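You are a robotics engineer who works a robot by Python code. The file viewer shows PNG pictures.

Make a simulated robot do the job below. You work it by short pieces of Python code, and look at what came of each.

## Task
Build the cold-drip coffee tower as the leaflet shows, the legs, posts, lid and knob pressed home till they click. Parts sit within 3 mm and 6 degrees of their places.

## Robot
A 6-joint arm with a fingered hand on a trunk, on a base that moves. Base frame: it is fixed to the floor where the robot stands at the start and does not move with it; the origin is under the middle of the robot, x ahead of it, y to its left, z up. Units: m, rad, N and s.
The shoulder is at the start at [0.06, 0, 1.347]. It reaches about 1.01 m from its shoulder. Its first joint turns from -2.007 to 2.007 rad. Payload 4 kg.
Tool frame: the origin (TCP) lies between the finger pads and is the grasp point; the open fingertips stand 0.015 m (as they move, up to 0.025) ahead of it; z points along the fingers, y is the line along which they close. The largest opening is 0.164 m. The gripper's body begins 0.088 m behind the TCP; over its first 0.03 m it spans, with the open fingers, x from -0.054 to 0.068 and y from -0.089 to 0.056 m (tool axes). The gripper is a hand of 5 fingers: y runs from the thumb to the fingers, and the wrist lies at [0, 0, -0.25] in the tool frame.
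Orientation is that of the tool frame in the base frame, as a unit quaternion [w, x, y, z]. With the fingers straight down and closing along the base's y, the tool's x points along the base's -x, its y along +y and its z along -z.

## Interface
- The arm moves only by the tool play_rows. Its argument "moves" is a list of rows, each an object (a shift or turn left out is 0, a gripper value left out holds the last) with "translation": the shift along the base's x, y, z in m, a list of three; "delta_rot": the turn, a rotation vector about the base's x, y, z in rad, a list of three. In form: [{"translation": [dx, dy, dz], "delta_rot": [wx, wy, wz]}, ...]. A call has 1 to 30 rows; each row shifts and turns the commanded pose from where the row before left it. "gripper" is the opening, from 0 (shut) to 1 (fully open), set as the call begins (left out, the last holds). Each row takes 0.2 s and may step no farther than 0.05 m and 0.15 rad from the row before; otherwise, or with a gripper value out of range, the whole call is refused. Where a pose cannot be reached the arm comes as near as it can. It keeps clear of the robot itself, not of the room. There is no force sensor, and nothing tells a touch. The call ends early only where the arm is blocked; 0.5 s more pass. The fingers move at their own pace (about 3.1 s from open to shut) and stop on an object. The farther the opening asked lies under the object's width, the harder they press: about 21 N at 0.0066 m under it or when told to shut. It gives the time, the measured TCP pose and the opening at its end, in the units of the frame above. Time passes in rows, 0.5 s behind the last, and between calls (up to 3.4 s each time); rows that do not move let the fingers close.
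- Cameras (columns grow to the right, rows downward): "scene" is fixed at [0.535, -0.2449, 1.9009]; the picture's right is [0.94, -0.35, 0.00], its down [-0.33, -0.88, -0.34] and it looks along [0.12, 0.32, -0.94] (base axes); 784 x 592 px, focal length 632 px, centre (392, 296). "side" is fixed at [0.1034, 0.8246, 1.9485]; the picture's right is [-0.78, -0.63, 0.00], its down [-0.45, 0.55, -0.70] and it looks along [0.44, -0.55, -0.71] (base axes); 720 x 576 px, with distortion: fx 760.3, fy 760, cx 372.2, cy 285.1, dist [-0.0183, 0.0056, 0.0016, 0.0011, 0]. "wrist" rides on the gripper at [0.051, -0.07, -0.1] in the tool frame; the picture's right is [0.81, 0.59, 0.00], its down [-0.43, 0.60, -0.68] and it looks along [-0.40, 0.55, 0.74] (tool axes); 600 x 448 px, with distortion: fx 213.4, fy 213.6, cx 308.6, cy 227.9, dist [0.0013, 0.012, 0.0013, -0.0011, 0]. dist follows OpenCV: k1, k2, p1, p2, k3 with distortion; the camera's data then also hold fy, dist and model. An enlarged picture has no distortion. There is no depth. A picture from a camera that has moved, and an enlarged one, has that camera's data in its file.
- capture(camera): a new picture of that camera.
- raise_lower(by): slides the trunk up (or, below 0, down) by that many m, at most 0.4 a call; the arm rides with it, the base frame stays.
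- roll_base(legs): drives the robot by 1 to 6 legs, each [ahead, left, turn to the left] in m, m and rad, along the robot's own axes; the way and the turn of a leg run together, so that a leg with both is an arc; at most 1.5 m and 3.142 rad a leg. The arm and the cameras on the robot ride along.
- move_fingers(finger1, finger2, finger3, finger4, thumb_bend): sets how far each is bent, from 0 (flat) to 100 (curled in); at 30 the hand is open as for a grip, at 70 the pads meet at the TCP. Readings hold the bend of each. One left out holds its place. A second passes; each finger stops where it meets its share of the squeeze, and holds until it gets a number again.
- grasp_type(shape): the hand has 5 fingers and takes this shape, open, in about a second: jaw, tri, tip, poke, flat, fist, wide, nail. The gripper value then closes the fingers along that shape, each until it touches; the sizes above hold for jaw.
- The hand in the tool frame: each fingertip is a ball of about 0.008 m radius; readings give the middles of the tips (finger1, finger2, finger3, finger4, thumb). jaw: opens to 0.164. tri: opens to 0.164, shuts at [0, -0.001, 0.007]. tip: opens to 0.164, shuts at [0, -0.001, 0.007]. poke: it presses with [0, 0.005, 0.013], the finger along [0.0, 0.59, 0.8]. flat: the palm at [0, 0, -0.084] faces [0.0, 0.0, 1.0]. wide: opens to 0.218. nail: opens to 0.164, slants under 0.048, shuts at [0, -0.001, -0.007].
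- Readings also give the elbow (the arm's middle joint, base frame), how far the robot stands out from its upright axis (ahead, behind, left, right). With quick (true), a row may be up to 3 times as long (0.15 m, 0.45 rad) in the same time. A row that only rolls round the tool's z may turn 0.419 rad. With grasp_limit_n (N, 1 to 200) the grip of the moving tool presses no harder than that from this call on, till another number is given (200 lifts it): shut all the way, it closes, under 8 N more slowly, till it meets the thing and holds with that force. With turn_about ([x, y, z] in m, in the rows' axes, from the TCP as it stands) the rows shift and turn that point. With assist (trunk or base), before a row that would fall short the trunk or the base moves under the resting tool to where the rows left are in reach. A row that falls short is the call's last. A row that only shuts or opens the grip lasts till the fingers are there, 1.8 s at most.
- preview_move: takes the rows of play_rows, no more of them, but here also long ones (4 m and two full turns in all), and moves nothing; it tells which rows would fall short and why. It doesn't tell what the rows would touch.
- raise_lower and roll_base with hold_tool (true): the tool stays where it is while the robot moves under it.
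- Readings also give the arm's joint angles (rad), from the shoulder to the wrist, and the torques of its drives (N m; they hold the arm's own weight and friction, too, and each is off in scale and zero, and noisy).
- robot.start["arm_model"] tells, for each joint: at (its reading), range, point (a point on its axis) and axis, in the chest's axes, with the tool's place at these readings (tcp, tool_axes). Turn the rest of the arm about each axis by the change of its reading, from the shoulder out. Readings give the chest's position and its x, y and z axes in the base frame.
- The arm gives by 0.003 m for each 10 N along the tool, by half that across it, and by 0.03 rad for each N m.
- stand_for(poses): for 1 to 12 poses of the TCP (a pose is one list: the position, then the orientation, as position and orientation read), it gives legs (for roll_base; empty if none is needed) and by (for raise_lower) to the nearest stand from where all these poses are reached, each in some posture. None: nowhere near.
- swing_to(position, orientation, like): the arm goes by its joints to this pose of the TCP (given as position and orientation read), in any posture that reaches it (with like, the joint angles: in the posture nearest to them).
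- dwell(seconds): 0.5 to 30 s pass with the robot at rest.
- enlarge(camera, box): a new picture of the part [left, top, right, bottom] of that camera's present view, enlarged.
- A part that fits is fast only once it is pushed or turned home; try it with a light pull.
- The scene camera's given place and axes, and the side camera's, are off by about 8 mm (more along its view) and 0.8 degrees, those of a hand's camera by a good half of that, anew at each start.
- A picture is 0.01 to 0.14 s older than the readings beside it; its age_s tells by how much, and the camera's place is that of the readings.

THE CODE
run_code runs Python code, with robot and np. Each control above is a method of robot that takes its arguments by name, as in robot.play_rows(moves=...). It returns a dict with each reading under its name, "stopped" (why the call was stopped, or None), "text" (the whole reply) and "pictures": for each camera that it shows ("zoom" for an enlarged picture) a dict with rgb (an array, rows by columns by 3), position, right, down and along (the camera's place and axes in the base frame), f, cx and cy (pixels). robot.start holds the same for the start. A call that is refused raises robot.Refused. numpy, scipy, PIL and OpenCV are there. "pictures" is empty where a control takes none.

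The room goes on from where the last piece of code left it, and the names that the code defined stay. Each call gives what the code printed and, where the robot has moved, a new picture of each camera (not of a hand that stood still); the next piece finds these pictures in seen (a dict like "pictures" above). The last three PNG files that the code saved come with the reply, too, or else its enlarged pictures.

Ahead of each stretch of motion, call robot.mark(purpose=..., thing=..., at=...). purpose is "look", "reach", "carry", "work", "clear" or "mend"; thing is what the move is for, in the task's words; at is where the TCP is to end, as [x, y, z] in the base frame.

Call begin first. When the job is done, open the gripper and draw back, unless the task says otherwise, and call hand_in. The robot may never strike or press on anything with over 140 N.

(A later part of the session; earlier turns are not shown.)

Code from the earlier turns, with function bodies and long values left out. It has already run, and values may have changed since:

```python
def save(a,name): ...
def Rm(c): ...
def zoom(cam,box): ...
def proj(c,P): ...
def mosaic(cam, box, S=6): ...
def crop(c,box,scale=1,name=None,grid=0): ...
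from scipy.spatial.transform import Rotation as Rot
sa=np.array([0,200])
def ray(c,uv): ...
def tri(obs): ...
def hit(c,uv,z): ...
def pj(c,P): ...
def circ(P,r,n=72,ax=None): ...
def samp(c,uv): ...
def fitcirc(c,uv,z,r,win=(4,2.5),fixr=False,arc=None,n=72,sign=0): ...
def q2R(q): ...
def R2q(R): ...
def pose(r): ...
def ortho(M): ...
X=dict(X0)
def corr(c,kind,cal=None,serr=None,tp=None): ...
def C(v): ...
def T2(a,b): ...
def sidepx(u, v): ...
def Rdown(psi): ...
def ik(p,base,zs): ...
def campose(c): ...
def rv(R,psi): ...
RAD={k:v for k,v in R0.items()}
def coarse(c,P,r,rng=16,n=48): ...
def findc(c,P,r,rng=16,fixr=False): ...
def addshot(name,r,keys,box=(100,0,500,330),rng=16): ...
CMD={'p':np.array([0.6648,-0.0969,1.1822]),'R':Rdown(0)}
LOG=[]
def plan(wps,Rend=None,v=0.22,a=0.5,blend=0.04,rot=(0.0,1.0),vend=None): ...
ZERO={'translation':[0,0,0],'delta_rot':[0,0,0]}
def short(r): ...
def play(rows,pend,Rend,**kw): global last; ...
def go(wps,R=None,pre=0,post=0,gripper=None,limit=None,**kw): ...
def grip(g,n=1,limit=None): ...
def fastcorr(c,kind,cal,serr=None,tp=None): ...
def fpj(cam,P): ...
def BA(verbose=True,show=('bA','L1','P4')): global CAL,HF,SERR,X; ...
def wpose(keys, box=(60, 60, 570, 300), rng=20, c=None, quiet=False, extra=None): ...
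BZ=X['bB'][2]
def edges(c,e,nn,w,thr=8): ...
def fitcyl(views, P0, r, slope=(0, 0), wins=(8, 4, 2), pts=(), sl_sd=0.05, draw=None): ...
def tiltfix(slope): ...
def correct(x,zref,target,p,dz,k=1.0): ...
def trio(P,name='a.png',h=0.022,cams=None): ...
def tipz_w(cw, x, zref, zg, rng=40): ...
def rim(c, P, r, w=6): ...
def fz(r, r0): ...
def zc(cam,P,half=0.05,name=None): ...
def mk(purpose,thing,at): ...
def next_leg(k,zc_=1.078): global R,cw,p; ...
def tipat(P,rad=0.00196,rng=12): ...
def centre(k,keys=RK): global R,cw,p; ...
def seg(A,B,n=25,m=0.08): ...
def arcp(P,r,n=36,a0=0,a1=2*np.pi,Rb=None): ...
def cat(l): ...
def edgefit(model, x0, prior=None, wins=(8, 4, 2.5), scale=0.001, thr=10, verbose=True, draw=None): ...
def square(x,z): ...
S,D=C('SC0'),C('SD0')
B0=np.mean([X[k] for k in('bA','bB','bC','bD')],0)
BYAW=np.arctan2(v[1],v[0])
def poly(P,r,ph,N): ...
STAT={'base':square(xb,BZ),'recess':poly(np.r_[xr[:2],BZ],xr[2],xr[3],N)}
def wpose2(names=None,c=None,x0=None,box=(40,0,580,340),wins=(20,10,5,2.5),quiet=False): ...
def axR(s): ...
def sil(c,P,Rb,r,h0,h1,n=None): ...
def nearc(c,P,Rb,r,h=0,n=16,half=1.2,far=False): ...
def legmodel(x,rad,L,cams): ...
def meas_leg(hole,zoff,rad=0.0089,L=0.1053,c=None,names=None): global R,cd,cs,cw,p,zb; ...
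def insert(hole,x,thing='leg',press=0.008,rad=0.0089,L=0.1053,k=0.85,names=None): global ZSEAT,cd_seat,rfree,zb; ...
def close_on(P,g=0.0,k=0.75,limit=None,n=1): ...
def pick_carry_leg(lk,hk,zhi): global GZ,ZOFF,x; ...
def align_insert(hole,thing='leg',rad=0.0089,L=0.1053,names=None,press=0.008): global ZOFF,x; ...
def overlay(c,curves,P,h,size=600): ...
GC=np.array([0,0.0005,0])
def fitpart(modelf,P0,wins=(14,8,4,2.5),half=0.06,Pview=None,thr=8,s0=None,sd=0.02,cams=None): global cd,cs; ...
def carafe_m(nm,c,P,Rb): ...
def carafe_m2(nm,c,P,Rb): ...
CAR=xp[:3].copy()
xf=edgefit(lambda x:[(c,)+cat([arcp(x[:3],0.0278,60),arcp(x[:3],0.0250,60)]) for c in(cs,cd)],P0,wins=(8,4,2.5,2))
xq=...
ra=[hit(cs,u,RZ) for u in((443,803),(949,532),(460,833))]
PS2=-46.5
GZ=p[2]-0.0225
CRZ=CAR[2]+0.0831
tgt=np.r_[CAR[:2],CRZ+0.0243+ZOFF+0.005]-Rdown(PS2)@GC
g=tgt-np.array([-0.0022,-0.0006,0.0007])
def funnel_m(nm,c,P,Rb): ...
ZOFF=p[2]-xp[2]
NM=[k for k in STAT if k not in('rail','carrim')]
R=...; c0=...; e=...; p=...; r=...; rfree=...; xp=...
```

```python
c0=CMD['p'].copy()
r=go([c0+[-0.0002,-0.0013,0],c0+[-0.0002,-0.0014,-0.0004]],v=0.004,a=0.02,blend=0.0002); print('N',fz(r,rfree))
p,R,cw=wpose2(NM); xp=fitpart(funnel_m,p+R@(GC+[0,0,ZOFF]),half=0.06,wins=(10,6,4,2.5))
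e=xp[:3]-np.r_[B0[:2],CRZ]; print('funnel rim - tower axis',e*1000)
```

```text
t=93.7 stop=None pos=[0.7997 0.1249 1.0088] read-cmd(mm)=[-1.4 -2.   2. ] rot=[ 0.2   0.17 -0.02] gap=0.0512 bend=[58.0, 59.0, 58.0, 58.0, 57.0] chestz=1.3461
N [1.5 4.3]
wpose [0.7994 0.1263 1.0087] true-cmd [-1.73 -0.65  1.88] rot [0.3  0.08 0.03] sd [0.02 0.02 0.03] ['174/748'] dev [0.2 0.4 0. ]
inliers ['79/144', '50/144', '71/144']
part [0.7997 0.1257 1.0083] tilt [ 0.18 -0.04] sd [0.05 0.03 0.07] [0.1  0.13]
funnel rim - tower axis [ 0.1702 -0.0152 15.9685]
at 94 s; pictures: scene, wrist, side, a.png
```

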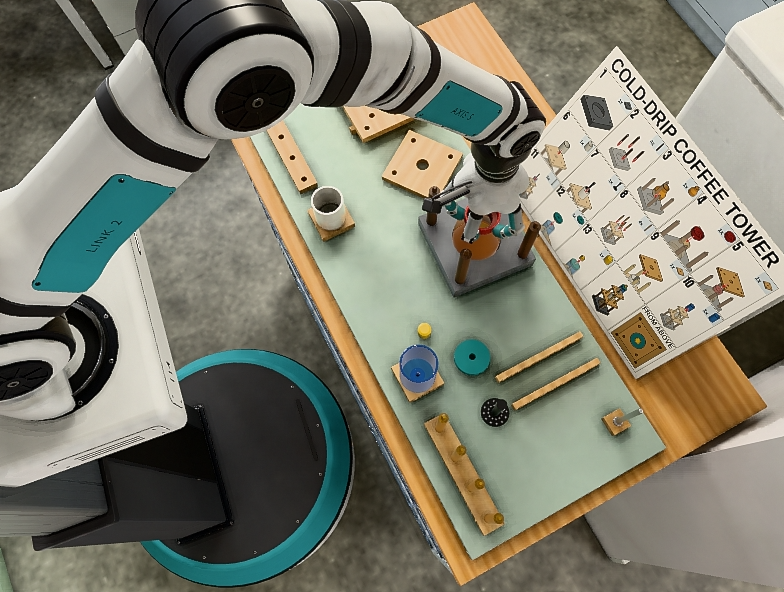

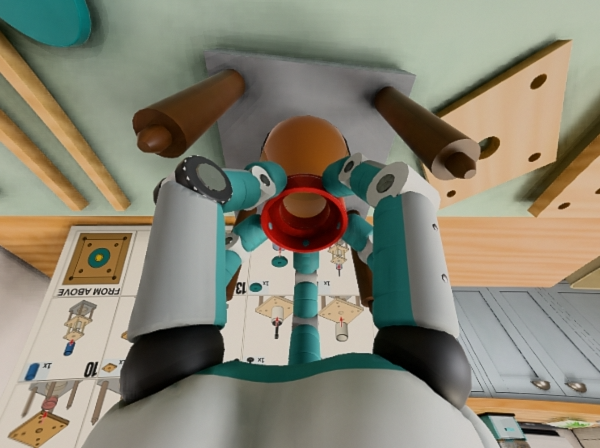

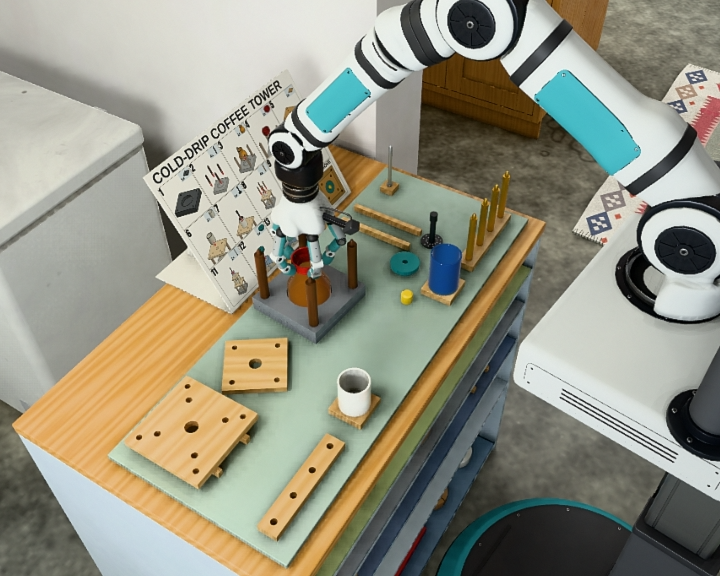

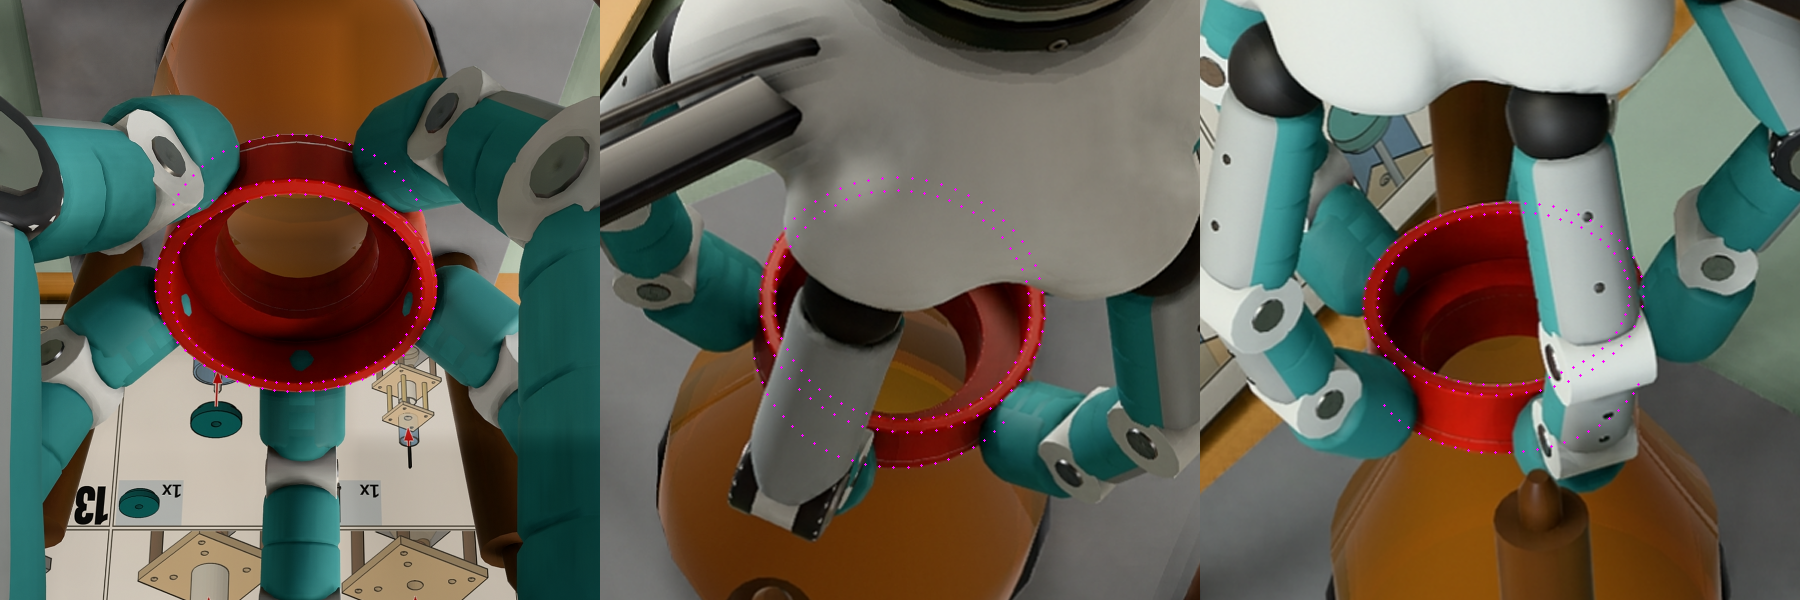

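```python
FUN=xp[:3].copy()
M0=np.mean([X[k] for k in('mA','mB','mC','mD','miA','miB','miC','miD')],0);v=X['mB']-X['mA']+X['mC']-X['mD'];MYAW=np.arctan2(v[1],v[0])
xm=edgefit(lambda x:[(c,)+square(x,M0[2]) for c in(S,D)],[M0[0],M0[1],MYAW,0.075],wins=(4,2.5));print(M0,np.degrees(MYAW),xm)
def sqside(x,z,sides):
    Q,T=square(x,z);return cat([(Q[25*i:25*i+25],T[25*i:25*i+25]) for i in sides])
th_=edgefit(lambda x:[(D,)+sqside(xm,M0[2]-x[0],[0]),(S,)+sqside(xm,M0[2]-x[0],[2])],[0.012],wins=(8,4,2.5));print('mid thickness',th_)
T0=np.mean([X[k] for k in('t1','t2','t3','t4')],0);v=X['t2']-X['t1']+X['t3']-X['t4'];TYAW=np.arctan2(v[1],v[0])
xt=edgefit(lambda x:[(c,)+square(x,T0[2]) for c in(S,D)],[T0[0],T0[1],TYAW,0.055],wins=(4,2.5));print(T0,np.degrees(TYAW),xt)
th2=edgefit(lambda x:[(D,)+sqside(xt,T0[2]-x[0],[1]),(S,)+sqside(xt,T0[2]-x[0],[2])],[0.010],wins=(8,4,2.5));print('top thickness',th2)
Rz=Rot.from_euler('z',MYAW).as_matrix()
for u in((738,396),(752,420),(837,562),(850,585)): print('rail end',Rz.T@(hit(S,sa+u,0.9055)-M0))
mk('clear','funnel',np.r_[CMD['p'][:2],1.09]); r=grip(0.40)
PS3=np.degrees(MYAW)-90
tgt=M0+Rdown(PS3)@[0,0.0085,0]; tgt[2]=0.955; g=tgt-np.array([-0.0022,-0.0012,0.001]); c0=CMD['p'].copy()
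mk('reach','middle deck',np.r_[tgt[:2],0.92])
rows,pe,Re=plan([np.r_[c0[:2],1.095],np.r_[g[:2],1.085],g],Rdown(PS3),v=0.2,a=0.35,blend=[0.03,0.08],rot=(0.2,0.85))
play(rows[:3],pe,Re) if False else None
r=go([np.r_[c0[:2],1.095],np.r_[g[:2],1.085],g],Rdown(PS3),v=0.2,a=0.35,blend=[0.03,0.08],rot=(0.2,0.85),gripper=0.40) if False else None
cum=np.cumsum([row['translation'] for row in rows],0)+c0
print(np.round(cum,3))
```

```text
inliers ['81/100', '83/100']
[0.7484 0.4641 0.9191] 7.481579496222978 [0.7484 0.464  0.1306 0.0749]
inliers ['25/25', '25/25']
mid thickness [0.0135]
inliers ['100/100', '100/100']
[0.7696 0.3009 0.9031] -47.60374487494041 [ 0.7696  0.3009 -0.8316  0.0549]
inliers ['25/25', '25/25']
top thickness [0.0115]
rail end [-0.0822  0.0374 -0.0136]
rail end [-0.0823  0.0273 -0.0136]
rail end [-0.0819 -0.0321 -0.0136]
rail end [-0.0821 -0.0414 -0.0136]
t=95.1 stop=None pos=[0.7992 0.1251 1.0077] read-cmd(mm)=[-1.9 -1.8  0.9] rot=[ 0.2   0.17 -0.02] gap=0.0659 bend=[54.0, 54.0, 54.0, 54.0, 54.0] chestz=1.3461
[[0.801 0.127 1.014]
 [0.801 0.127 1.034]
 [0.801 0.127 1.069]
 [0.798 0.152 1.094]
 [0.793 0.191 1.093]
 [0.788 0.23  1.092]
 [0.783 0.27  1.091]
 [0.779 0.309 1.09 ]
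 [0.774 0.349 1.088]
 [0.769 0.388 1.087]
 [0.764 0.426 1.079]
 [0.76  0.455 1.054]
 [0.759 0.466 1.016]
 [0.759 0.466 0.982]
 [0.759 0.466 0.961]
 [0.759 0.466 0.954]]
at 95 s; pictures: scene, wrist, side
```

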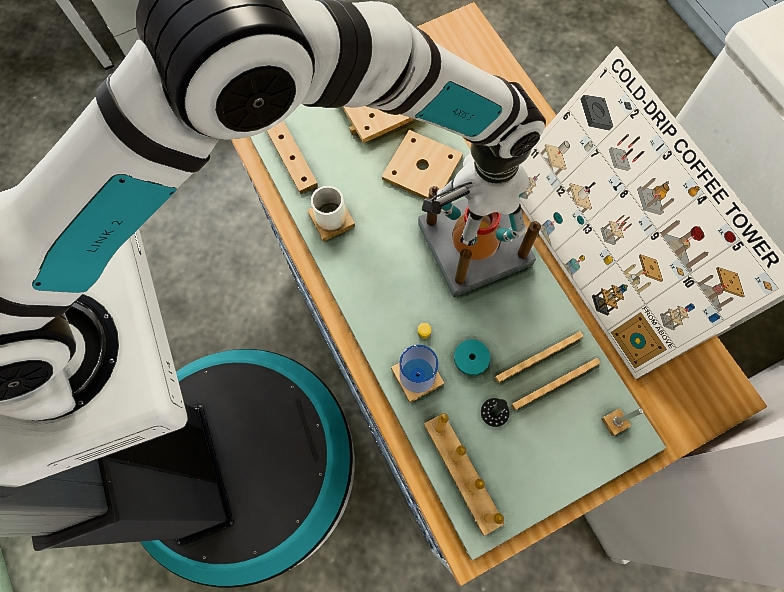

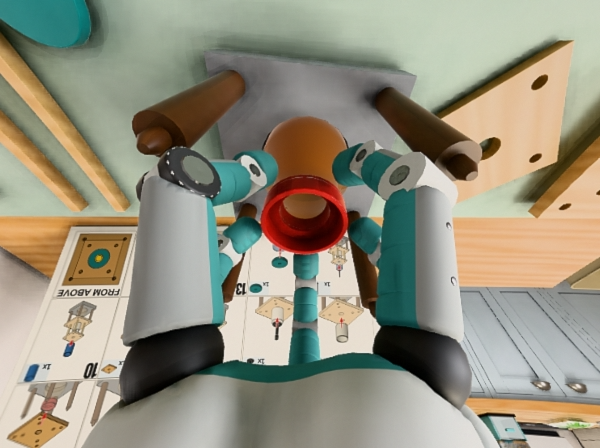

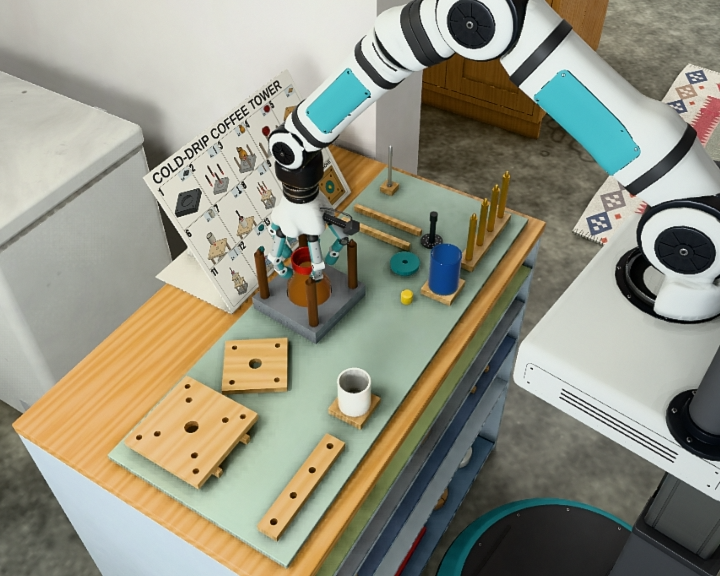

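```python
MATZ=0.8912
r=play(rows,pe,Re,gripper=1.0,grasp_limit_n=200)
r=robot.grasp_type(shape='wide'); last=r; print(short(r),r['fingertips'])
STAT.pop('carrim'); STAT.pop('rail')
STAT['topsq']=square(xt,T0[2])
for k in('mA','mB','mC','mD','miA','miB','miC','miD','m0'): STAT[k]=arcp(X[k],RAD[k],24)
p,R,cw=wpose2(['topsq','t0','t1','t2','t3','t4','cuprim','LA','LB','LAs','LBs','base','mA','mB','mC','mD','miA','miB','miC','miD','m0'],box=(20,0,600,380))
print('target - tcp',(tgt-p)*1000)
cs=zc('scene',M0,0.13); cd=zc('side',M0,0.13)
for c in(cs,cd): print([np.round(findc(c,X[k],RAD[k],4)['d'],1).tolist() if findc(c,X[k],RAD[k],4) else None for k in('mA','mB','mC','mD')])
crop(cw,[300,0,3300,2200],0.4,'a.png');
```

```text
t=98.7 stop=None pos=[0.7566 0.4644 0.9532] read-cmd(mm)=[-2.4 -2.  -0.8] rot=[0.   0.   0.06] gap=0.1633 bend=[30.0, 30.0, 29.0, 30.0, 28.0] chestz=1.3466
t=99.6 stop=None pos=[0.7564 0.4644 0.9529] read-cmd(mm)=[-2.6 -2.  -1.1] rot=[0.   0.   0.06] gap=0.2179 bend=[0.0, 0.0, 0.0, 0.0, 0.0] chestz=1.3466 [[0.1114, -0.0359, -0.0091], [0.069, 0.095, -0.011], [-0.069, 0.095, -0.0104], [-0.1122, -0.0371, -0.0109], [0.0003, -0.1168, -0.0136]]
wpose [0.7554 0.465  0.9533] true-cmd [-3.6  -1.33 -0.68] rot [ 0.04 -0.21  0.17] sd [0.03 0.03 0.05] ['287/664'] dev [-0.7  0.6 -0.3]
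target - tcp [1.4007 0.1251 1.6779]
[[3.1, 1.4], [-0.7, -2.5], [0.3, -0.4], [-0.1, -0.5]]
[[0.1, -0.3], [0.1, -0.2], [2.1, -7.2], [-0.1, 0.0]]
at 100 s; pictures: scene, wrist, side, a.png
```

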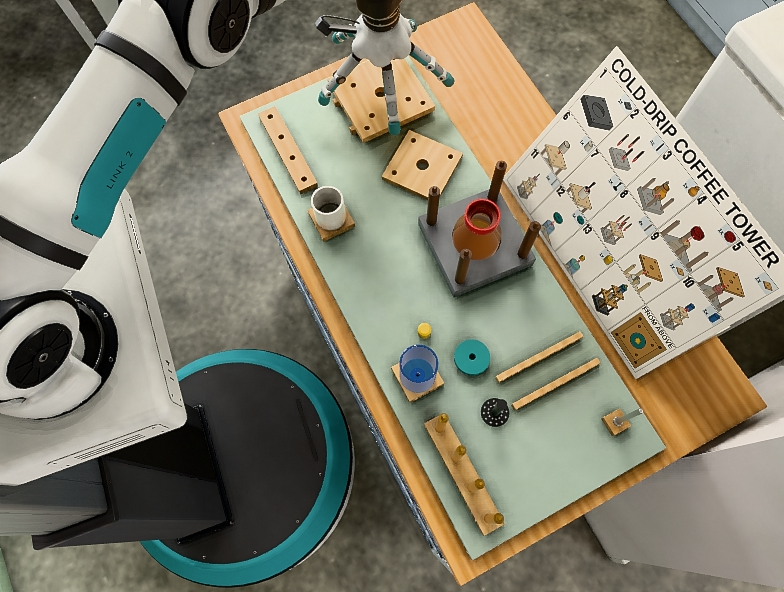

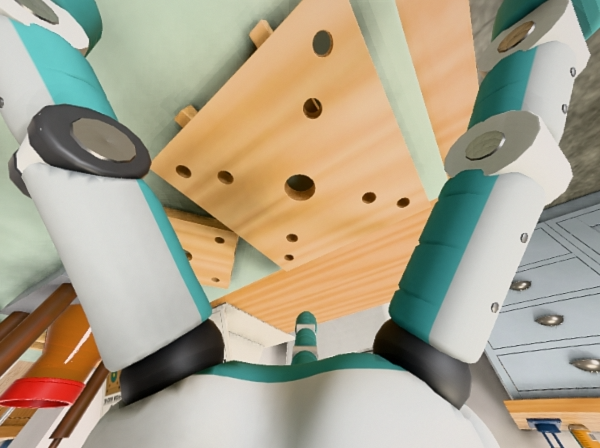

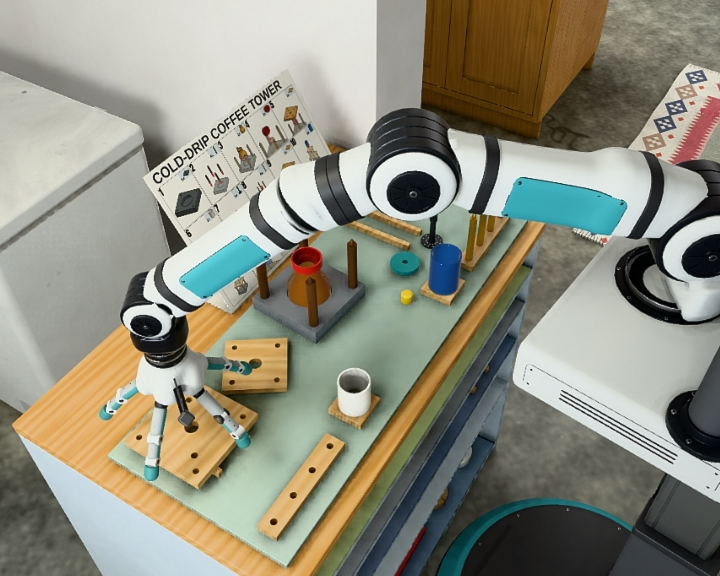

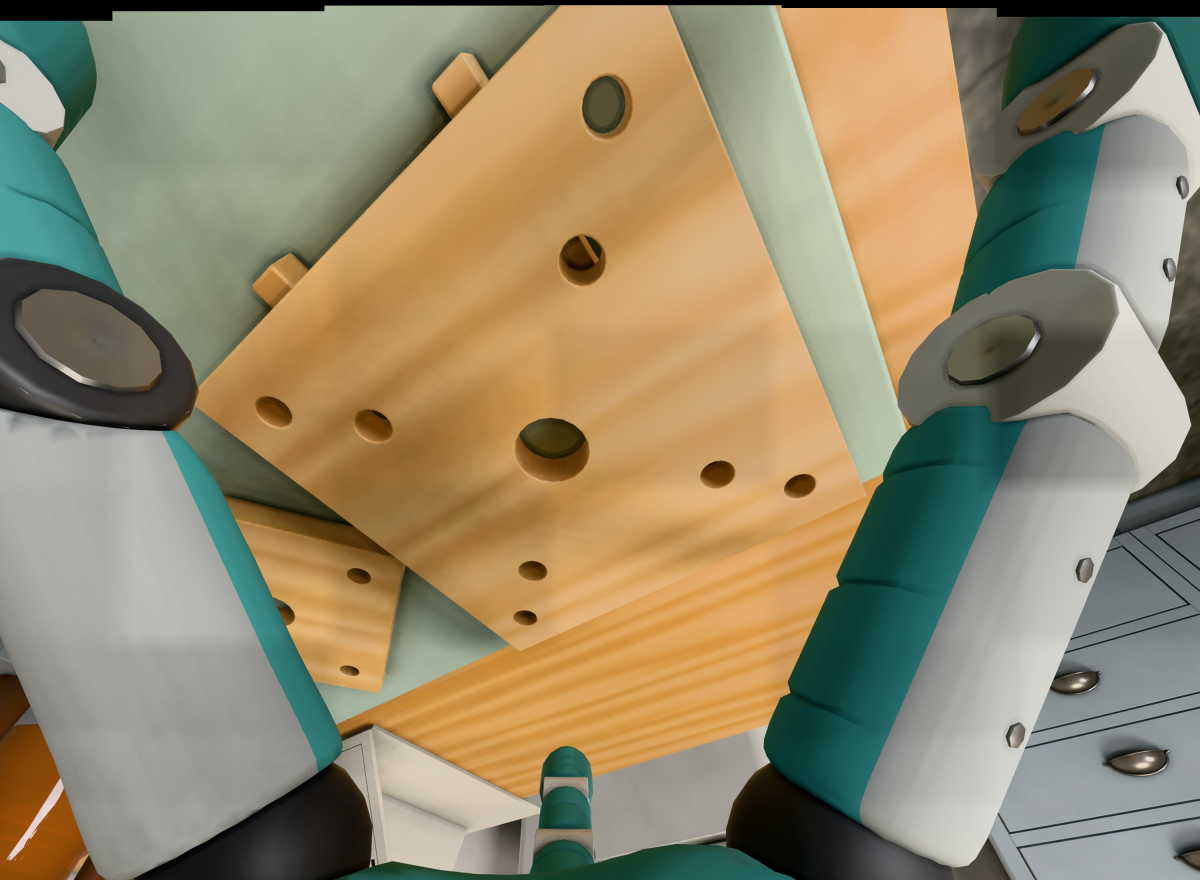

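```python
d=(tgt-p)[:2]*0.6
r=go([CMD['p']+np.r_[d,0.9192-p[2]-0.0005]],v=0.06,a=0.25,gripper=0.87,post=1); print(r['fingertips'])
p,R,cw=wpose2(['topsq','t0','t1','t2','t3','t4','LA','LB','LAs','LBs','mA','mB','mC','mD','miA','miB','miC','miD','m0'],box=(20,0,600,380))
print('target - tcp',(tgt-p)*1000)
print('tips in deck frame\n',(p+np.array(r['fingertips'])@R.T-M0)@Rz)
cs=zc('scene',M0,0.13,'a.png'); cd=zc('side',M0,0.13,'b.png')
```

```text
t=101.3 stop=None pos=[0.7582 0.4648 0.92  ] read-cmd(mm)=[-1.7 -1.6  0.6] rot=[0.   0.   0.06] gap=0.1872 bend=[21.0, 20.0, 20.0, 21.0, 8.0] chestz=1.3466
[[0.0975, -0.0317, -0.0016], [0.0609, 0.0825, -0.0013], [-0.0613, 0.0836, -0.001], [-0.0972, -0.0317, -0.0005], [-0.0003, -0.1025, -0.0009]]
wpose [0.7572 0.4663 0.9206] true-cmd [-2.72 -0.09  1.17] rot [ 0.04 -0.17  0.17] sd [0.02 0.02 0.04] ['191/516'] dev [-0.4  1.  -0.3]
target - tcp [-0.3201 -1.1864 34.448 ]
tips in deck frame
 [[-0.023   0.0985  0.003 ]
 [ 0.0913  0.0623  0.0031]
 [ 0.0928 -0.0599  0.0027]
 [-0.0224 -0.0962  0.0019]
 [-0.0935  0.0005  0.0021]]
at 101 s; pictures: scene, wrist, side, a.png, b.png
```

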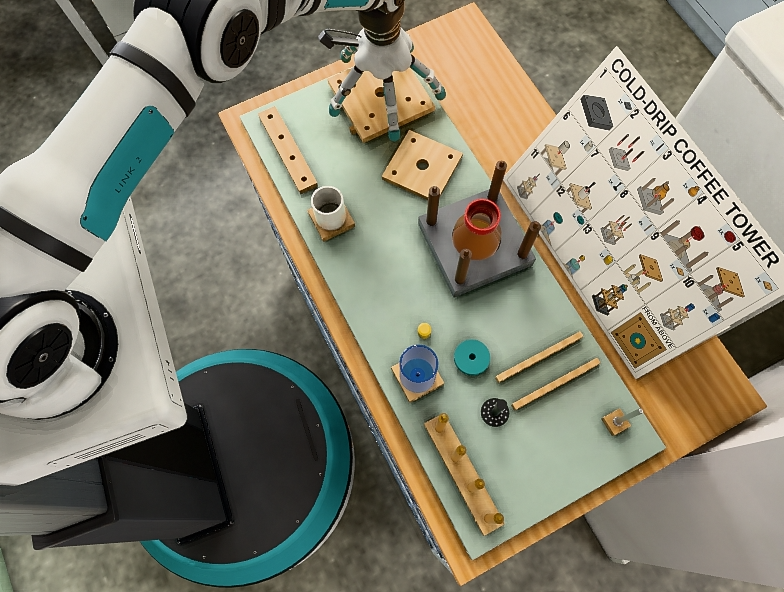

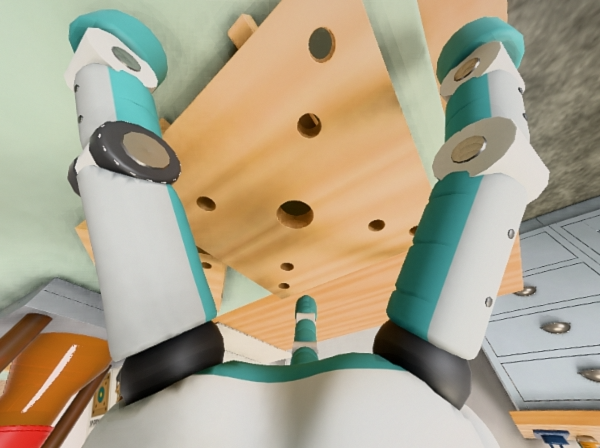

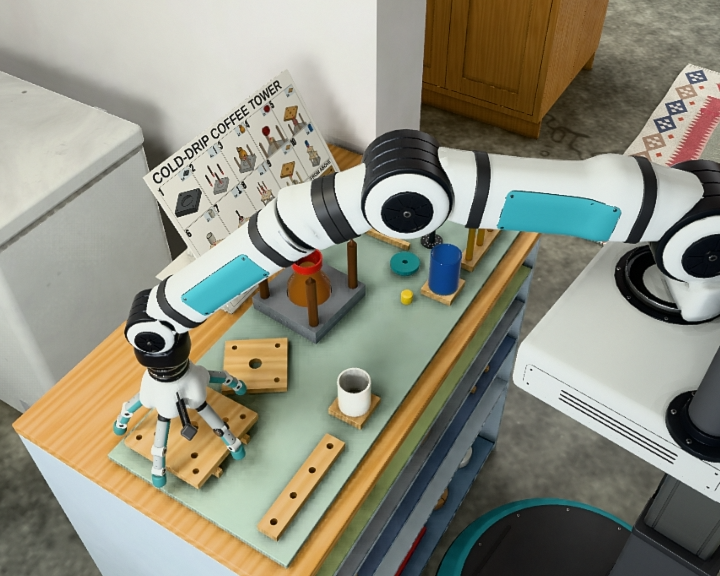

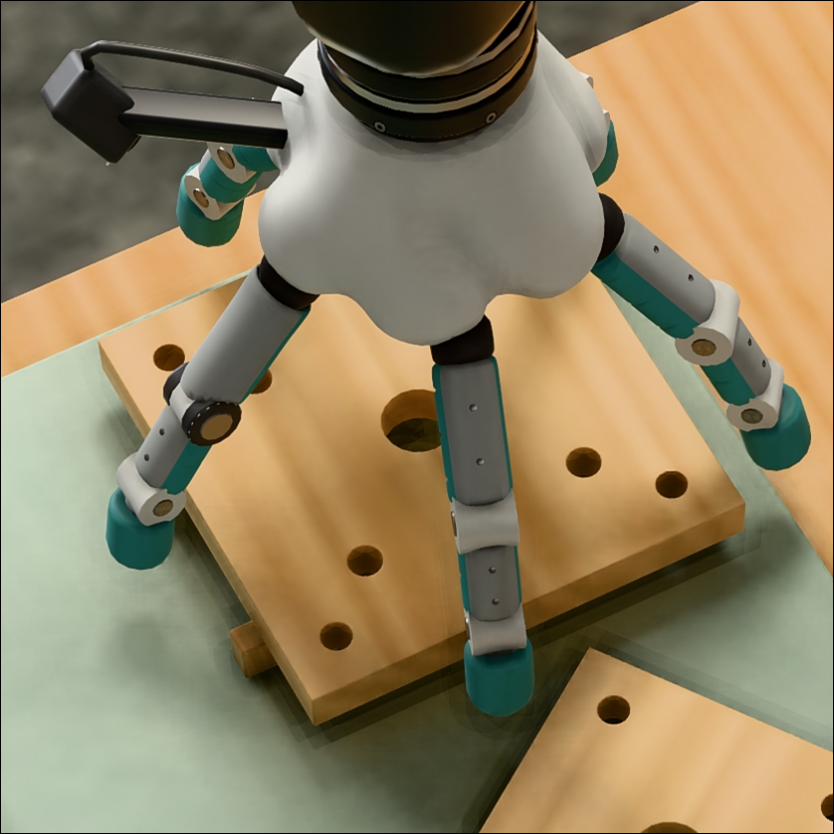

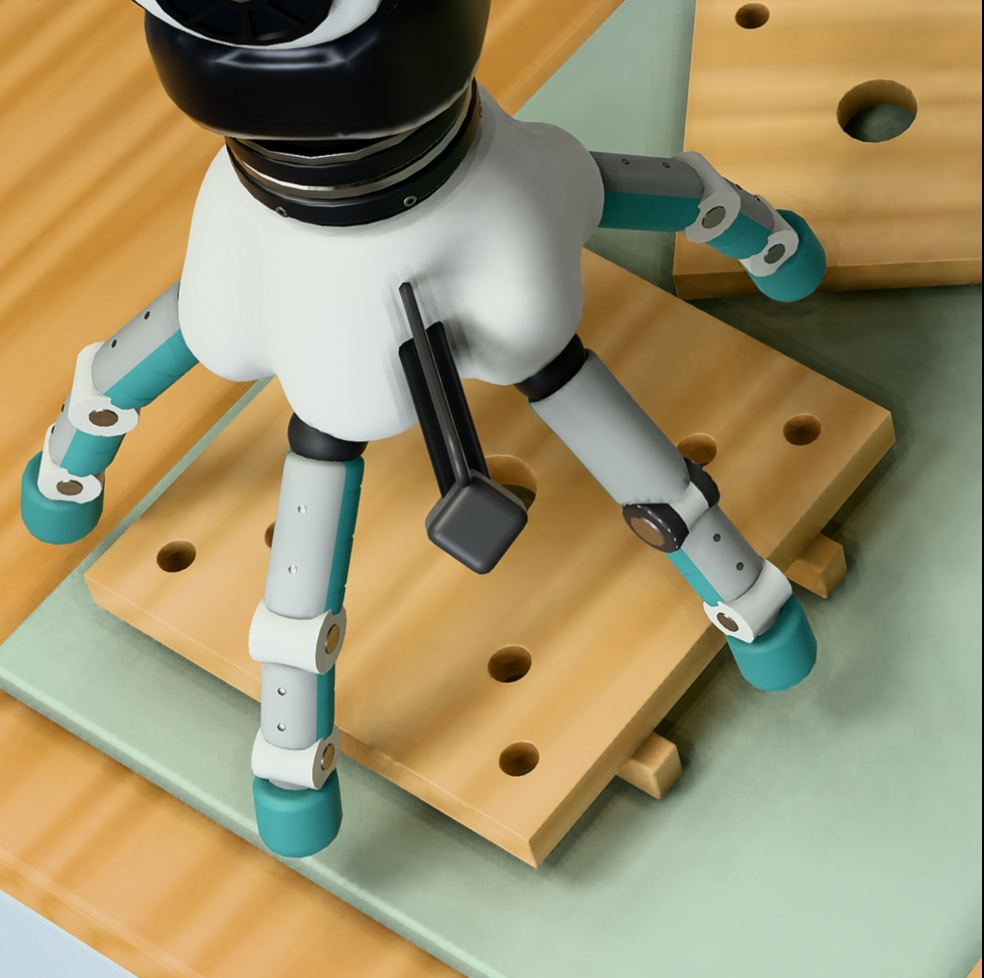

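```python
rfree=last
r=play([{'translation':[-0.0002,-0.0006,-0.0022],'delta_rot':[0,0,0]}]+[ZERO]*5,CMD['p']+[-0.0002,-0.0006,-0.0022],CMD['R'],gripper=0.0)
print(r['fingertips'],fz(r,rfree))
DK={k:Rz.T@(X[k]-M0) for k in('mA','mB','mC','mD','miA','miB','miC','miD','m0')}
def deck_m(P,Rb,kind='mid'):
    if kind=='mid': hs=[((sx*a,sy*a),r_) for a,r_ in((0.058,0.00495),(0.038,0.00545)) for sx in(1,-1) for sy in(1,-1)]+[((0,0),0.0115)];h=0.0749
    else: hs=[((sx*0.038,sy*0.038),0.00495) for sx in(1,-1) for sy in(1,-1)]+[((0,0),0.0115)];h=0.0549
    l=[arcp(P+Rb@np.r_[q,0],r_,20,Rb=Rb) for q,r_ in hs]
    Cn=[P+Rb@[sx*h,sy*h,0] for sx,sy in((1,1),(-1,1),(-1,-1),(1,-1))]
    return cat(l+[seg(Cn[i],Cn[(i+1)%4],15) for i in range(4)])
def fitdeck(P0,R0_,cams,kind='mid',wins=(14,8,4,2.5),half=0.11):
    m=lambda x:[(c,)+deck_m(x[:3],Rot.from_rotvec(x[3:]).as_matrix()@R0_,kind) for c in cams]
    x=edgefit(m,np.r_[P0,0,0,0],prior=lambda x:np.r_[(x[:3]-P0)/0.004,x[3:]/0.03],wins=wins,scale=[1e-3]*3+[1e-2]*3)
    Rd=Rot.from_rotvec(x[3:]).as_matrix()@R0_
    print('deck',x[:3],'yaw',round(np.degrees(np.arctan2(Rd[1,0],Rd[0,0])),2),'normal tilt',np.round(np.degrees(Rd[:2,2]),2),'sd',np.round(edgefit.sd[:3]*1000,2))
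    save(np.hstack([overlay(c,[Q],x[:3],half,size=660) for c,Q,T in m(x)]),'a.png')
    return x[:3],Rd
cs=zc('scene',M0,0.12); cd=zc('side',M0,0.12)
Pd,Rd=fitdeck(M0,Rz,[cs,cd]); print((Pd-M0)*1000)
```

```text
t=103.0 stop=None pos=[0.7564 0.4656 0.9171] read-cmd(mm)=[-3.3 -0.2 -0.1] rot=[0.   0.   0.06] gap=0.1633 bend=[32.0, 28.0, 29.0, 32.0, 28.0] chestz=1.3466
[[0.0818, -0.0264, 0.0073], [0.0545, 0.0732, 0.0047], [-0.053, 0.0736, 0.0067], [-0.082, -0.0262, 0.0065], [0.0002, -0.0925, 0.0059]] [-0.2 -0.6]
inliers ['148/240', '152/240']
deck [0.7476 0.4639 0.9192] yaw 7.51 normal tilt [0.03 0.01] sd [0.04 0.04 0.06]
[-0.8326 -0.1397  0.1736]
at 103 s; pictures: scene, wrist, side, a.png
```

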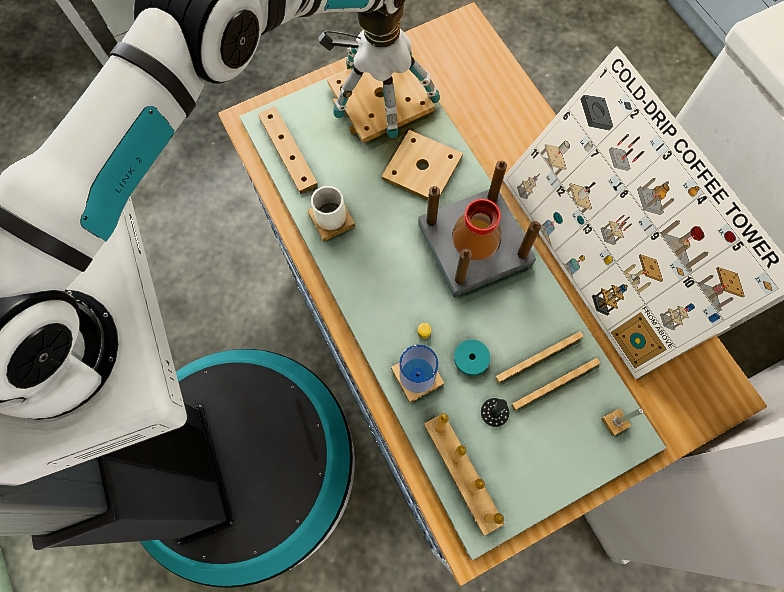

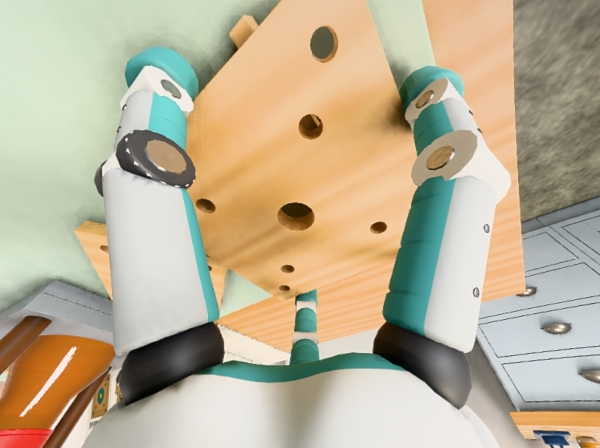

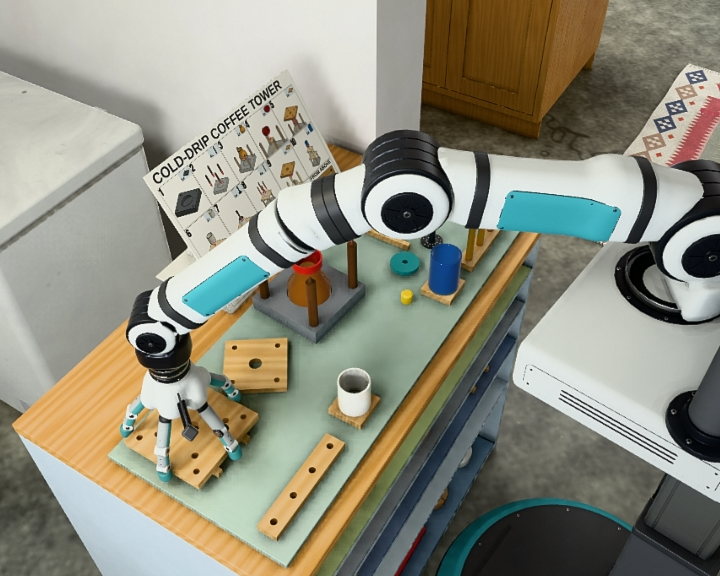

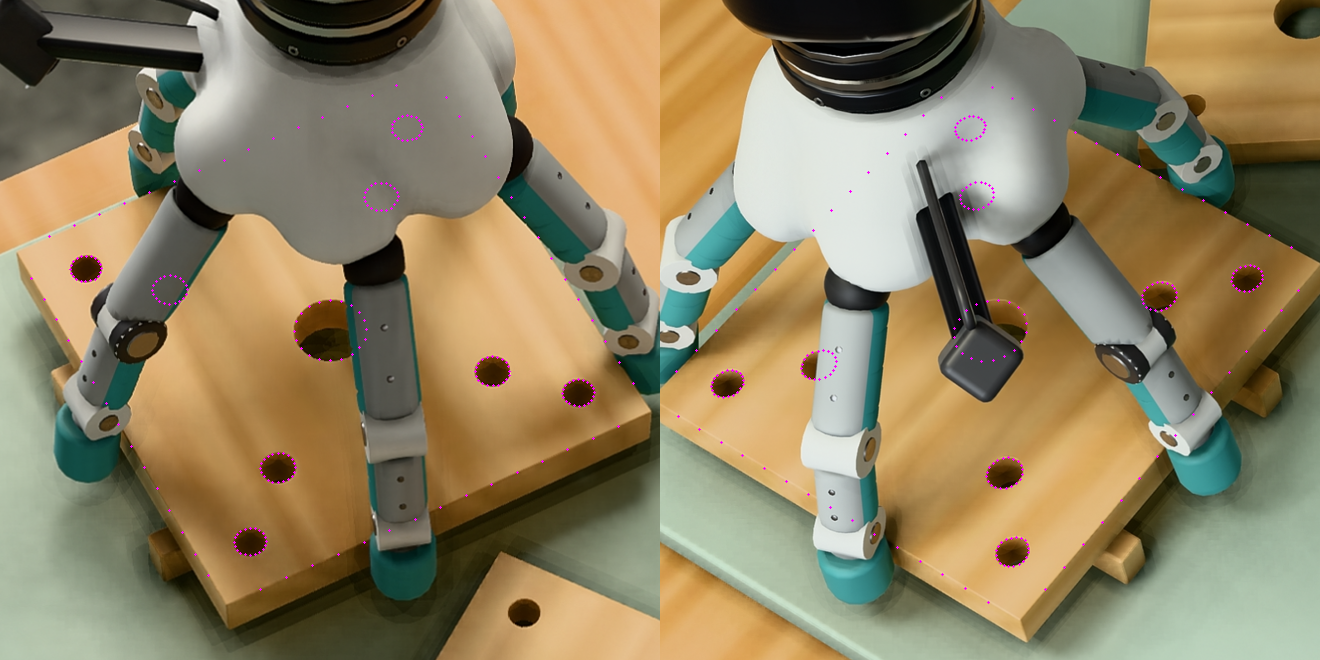

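```python
mk('carry','middle deck',np.r_[B0[:2]+Rdown(PS3)[:2,1]*0.009,1.042])
r=go([CMD['p']+[0,0,0.03]],v=0.08,a=0.2); print(r['fingertips'],fz(r,rfree))
cs=zc('scene',M0+[0,0,0.03],0.12); cd=zc('side',M0+[0,0,0.03],0.12)
Pd,Rd=fitdeck(Pd+[0,0,0.03],Rd,[cs,cd]); print((Pd-M0)*1000)
```

```text
t=104.3 stop=None pos=[0.758  0.465  0.9479] read-cmd(mm)=[-1.7 -0.8  0.7] rot=[-0.08 -0.09  0.06] gap=0.1597 bend=[33.0, 33.0, 33.0, 33.0, 31.0] chestz=1.3465
[[0.0798, -0.0254, 0.0072], [0.0464, 0.0705, 0.0076], [-0.0457, 0.0702, 0.0078], [-0.08, -0.0254, 0.0073], [-0.0008, -0.0909, 0.0054]] [-1.7 -3.6]
inliers ['147/240', '130/240']
deck [0.7477 0.4646 0.9488] yaw 7.53 normal tilt [ 0.12 -0.01] sd [0.04 0.04 0.06]
[-0.7193  0.5659 29.7108]
at 104 s; pictures: scene, wrist, side, a.png
```

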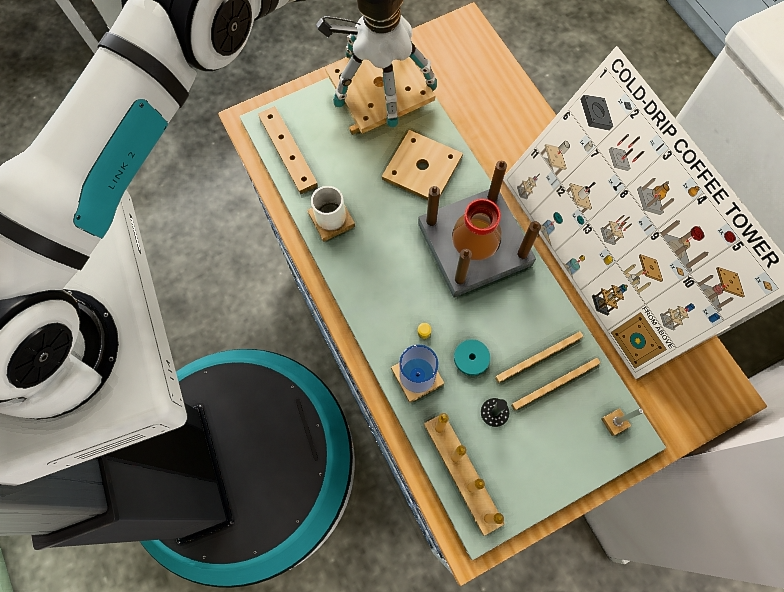

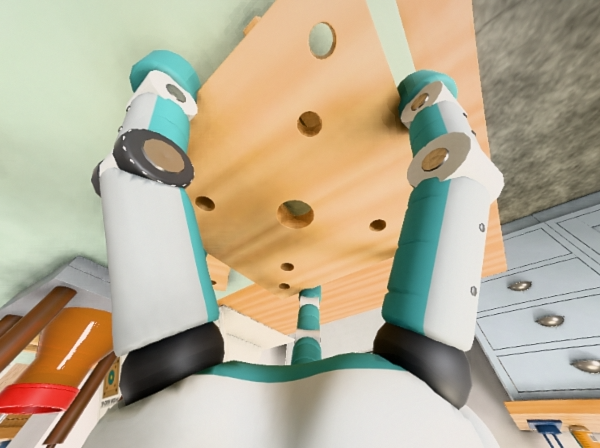

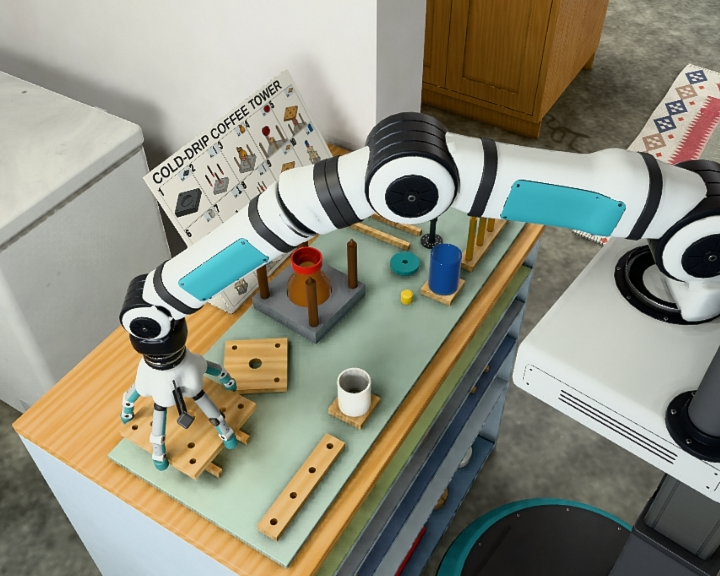

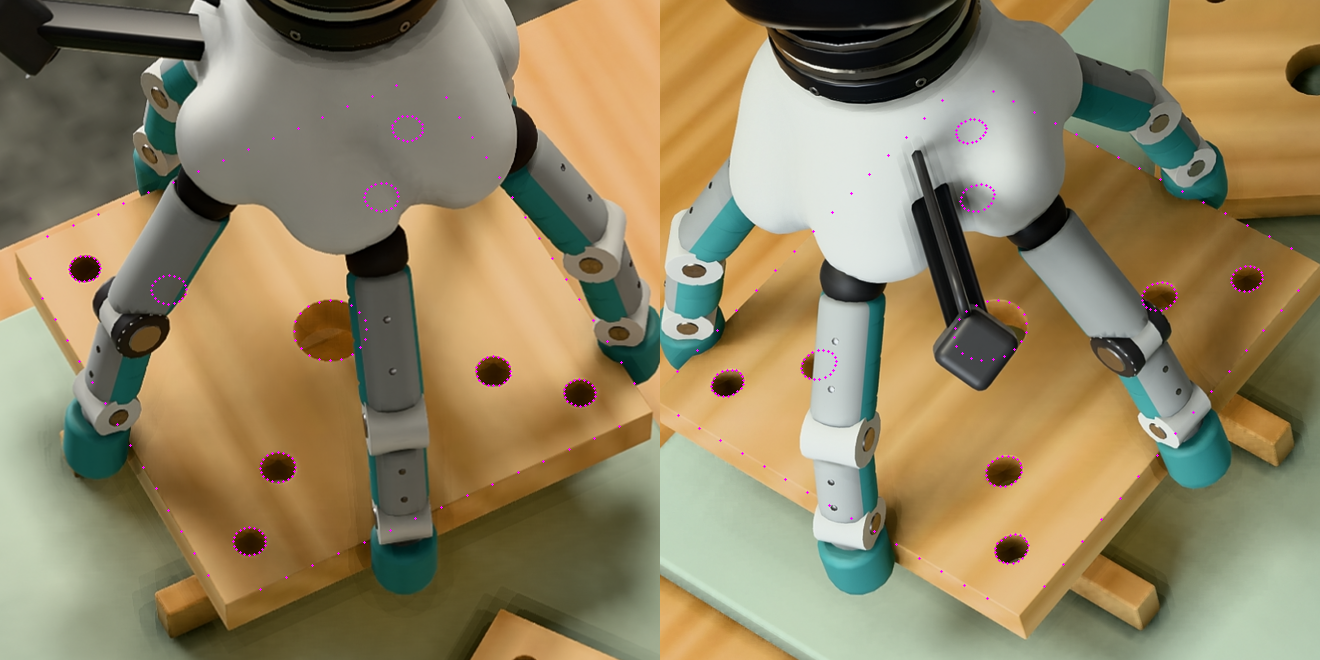

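```python
LEGTIP=BZ+0.1163; LEGSH=BZ+0.1053; MIDZ=LEGSH+0.014
def move_part(Pd,Rd,Pt,yaw):
    Rt=Rot.from_euler('z',yaw).as_matrix(); dR=Rt@Rd.T
    return Pt+dR@(CMD['p']-Pd),dR@CMD['R'],Rt
g,Rn,Rt=move_part(Pd,Rd,np.r_[B0[:2],LEGTIP+0.014+0.005],BYAW); c0=CMD['p'].copy()
r=go([np.r_[c0[:2],1.09],np.r_[g[:2],1.09],g],Rn,v=0.18,a=0.3,blend=[0.07,0.022],rot=(0.1,0.8),post=1); print(r['fingertips'])
Pg=np.r_[B0[:2],LEGTIP+0.019]
cs=zc('scene',Pg,0.12); cd=zc('side',Pg,0.12)
Pd,Rd=fitdeck(Pg,Rt,[cs,cd]); print('deck - goal',(Pd-Pg)*1000, 'tower yaw',np.degrees(BYAW))
```

```text
t=108.1 stop=None pos=[0.8097 0.126  1.0565] read-cmd(mm)=[-1.9  0.1 -0.4] rot=[0.27 0.04 0.37] gap=0.1597 bend=[33.0, 32.0, 33.0, 33.0, 31.0] chestz=1.3475
[[0.0788, -0.0261, 0.0073], [0.0486, 0.0702, 0.0081], [-0.048, 0.07, 0.0083], [-0.0806, -0.0275, 0.0069], [-0.0008, -0.0909, 0.0054]]
inliers ['150/240', '164/240']
deck [0.7995 0.1258 1.0561] yaw 2.82 normal tilt [ 0.11 -0.39] sd [0.04 0.03 0.05]
deck - goal [-0.0352  0.0531 -2.3431] tower yaw 2.6763199957557684
at 108 s; pictures: scene, wrist, side, a.png
```

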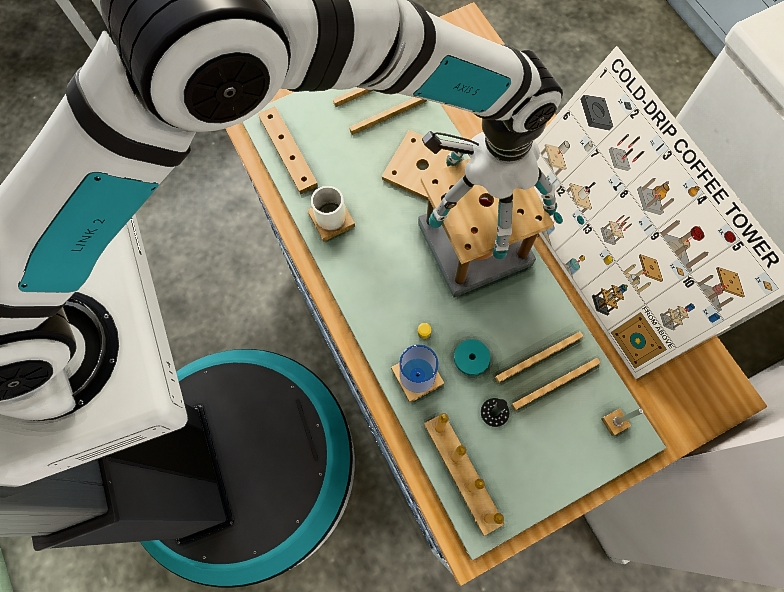

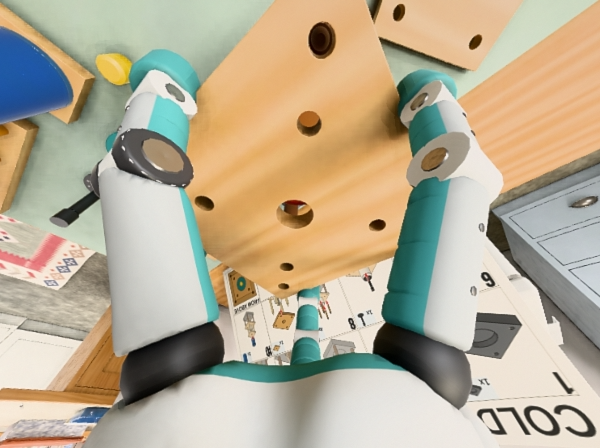

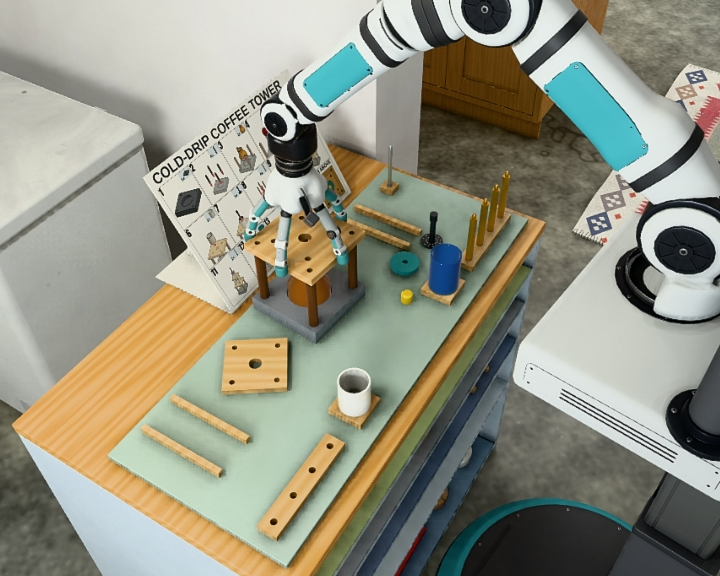

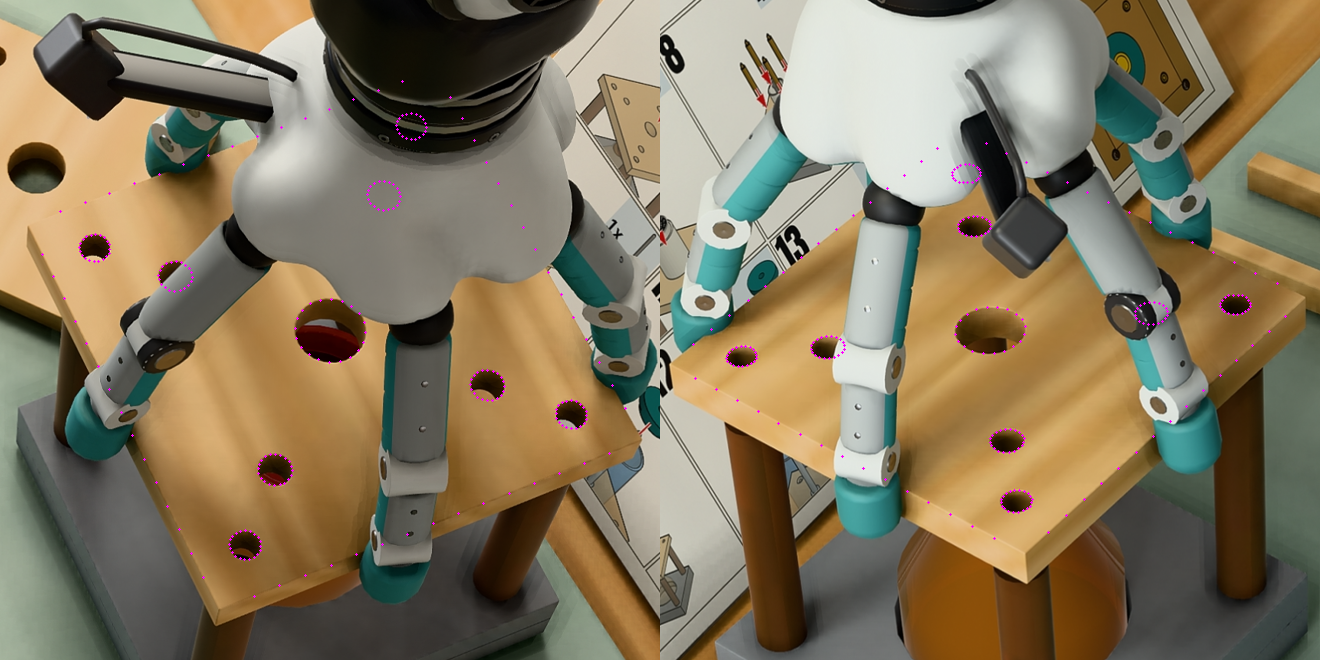

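```python
rfree=last
g,Rn,Rt=move_part(Pd,Rd,np.r_[B0[:2],MIDZ-0.001],BYAW)
r=go([g],Rn,v=0.02,rot=(0,0.4)); print('N',fz(r,rfree))
Pg=np.r_[B0[:2],MIDZ]
cs=zc('scene',Pg,0.12); cd=zc('side',Pg,0.12)
Pd,Rd=fitdeck(Pg,Rt,[cs,cd]); print('deck - goal',(Pd-Pg)*1000)
```

```text
t=109.2 stop=None pos=[0.8104 0.1267 1.0429] read-cmd(mm)=[-1.2  0.9  0.7] rot=[0.24 0.22 0.03] gap=0.1603 bend=[33.0, 32.0, 33.0, 33.0, 31.0] chestz=1.3475
N [1.5 1.9]
inliers ['148/240', '162/240']
deck [0.8    0.1258 1.0425] yaw 2.32 normal tilt [0.2 0.1] sd [0.03 0.03 0.05]
deck - goal [0.4553 0.1401 0.1077]
at 109 s; pictures: scene, wrist, side, a.png
```

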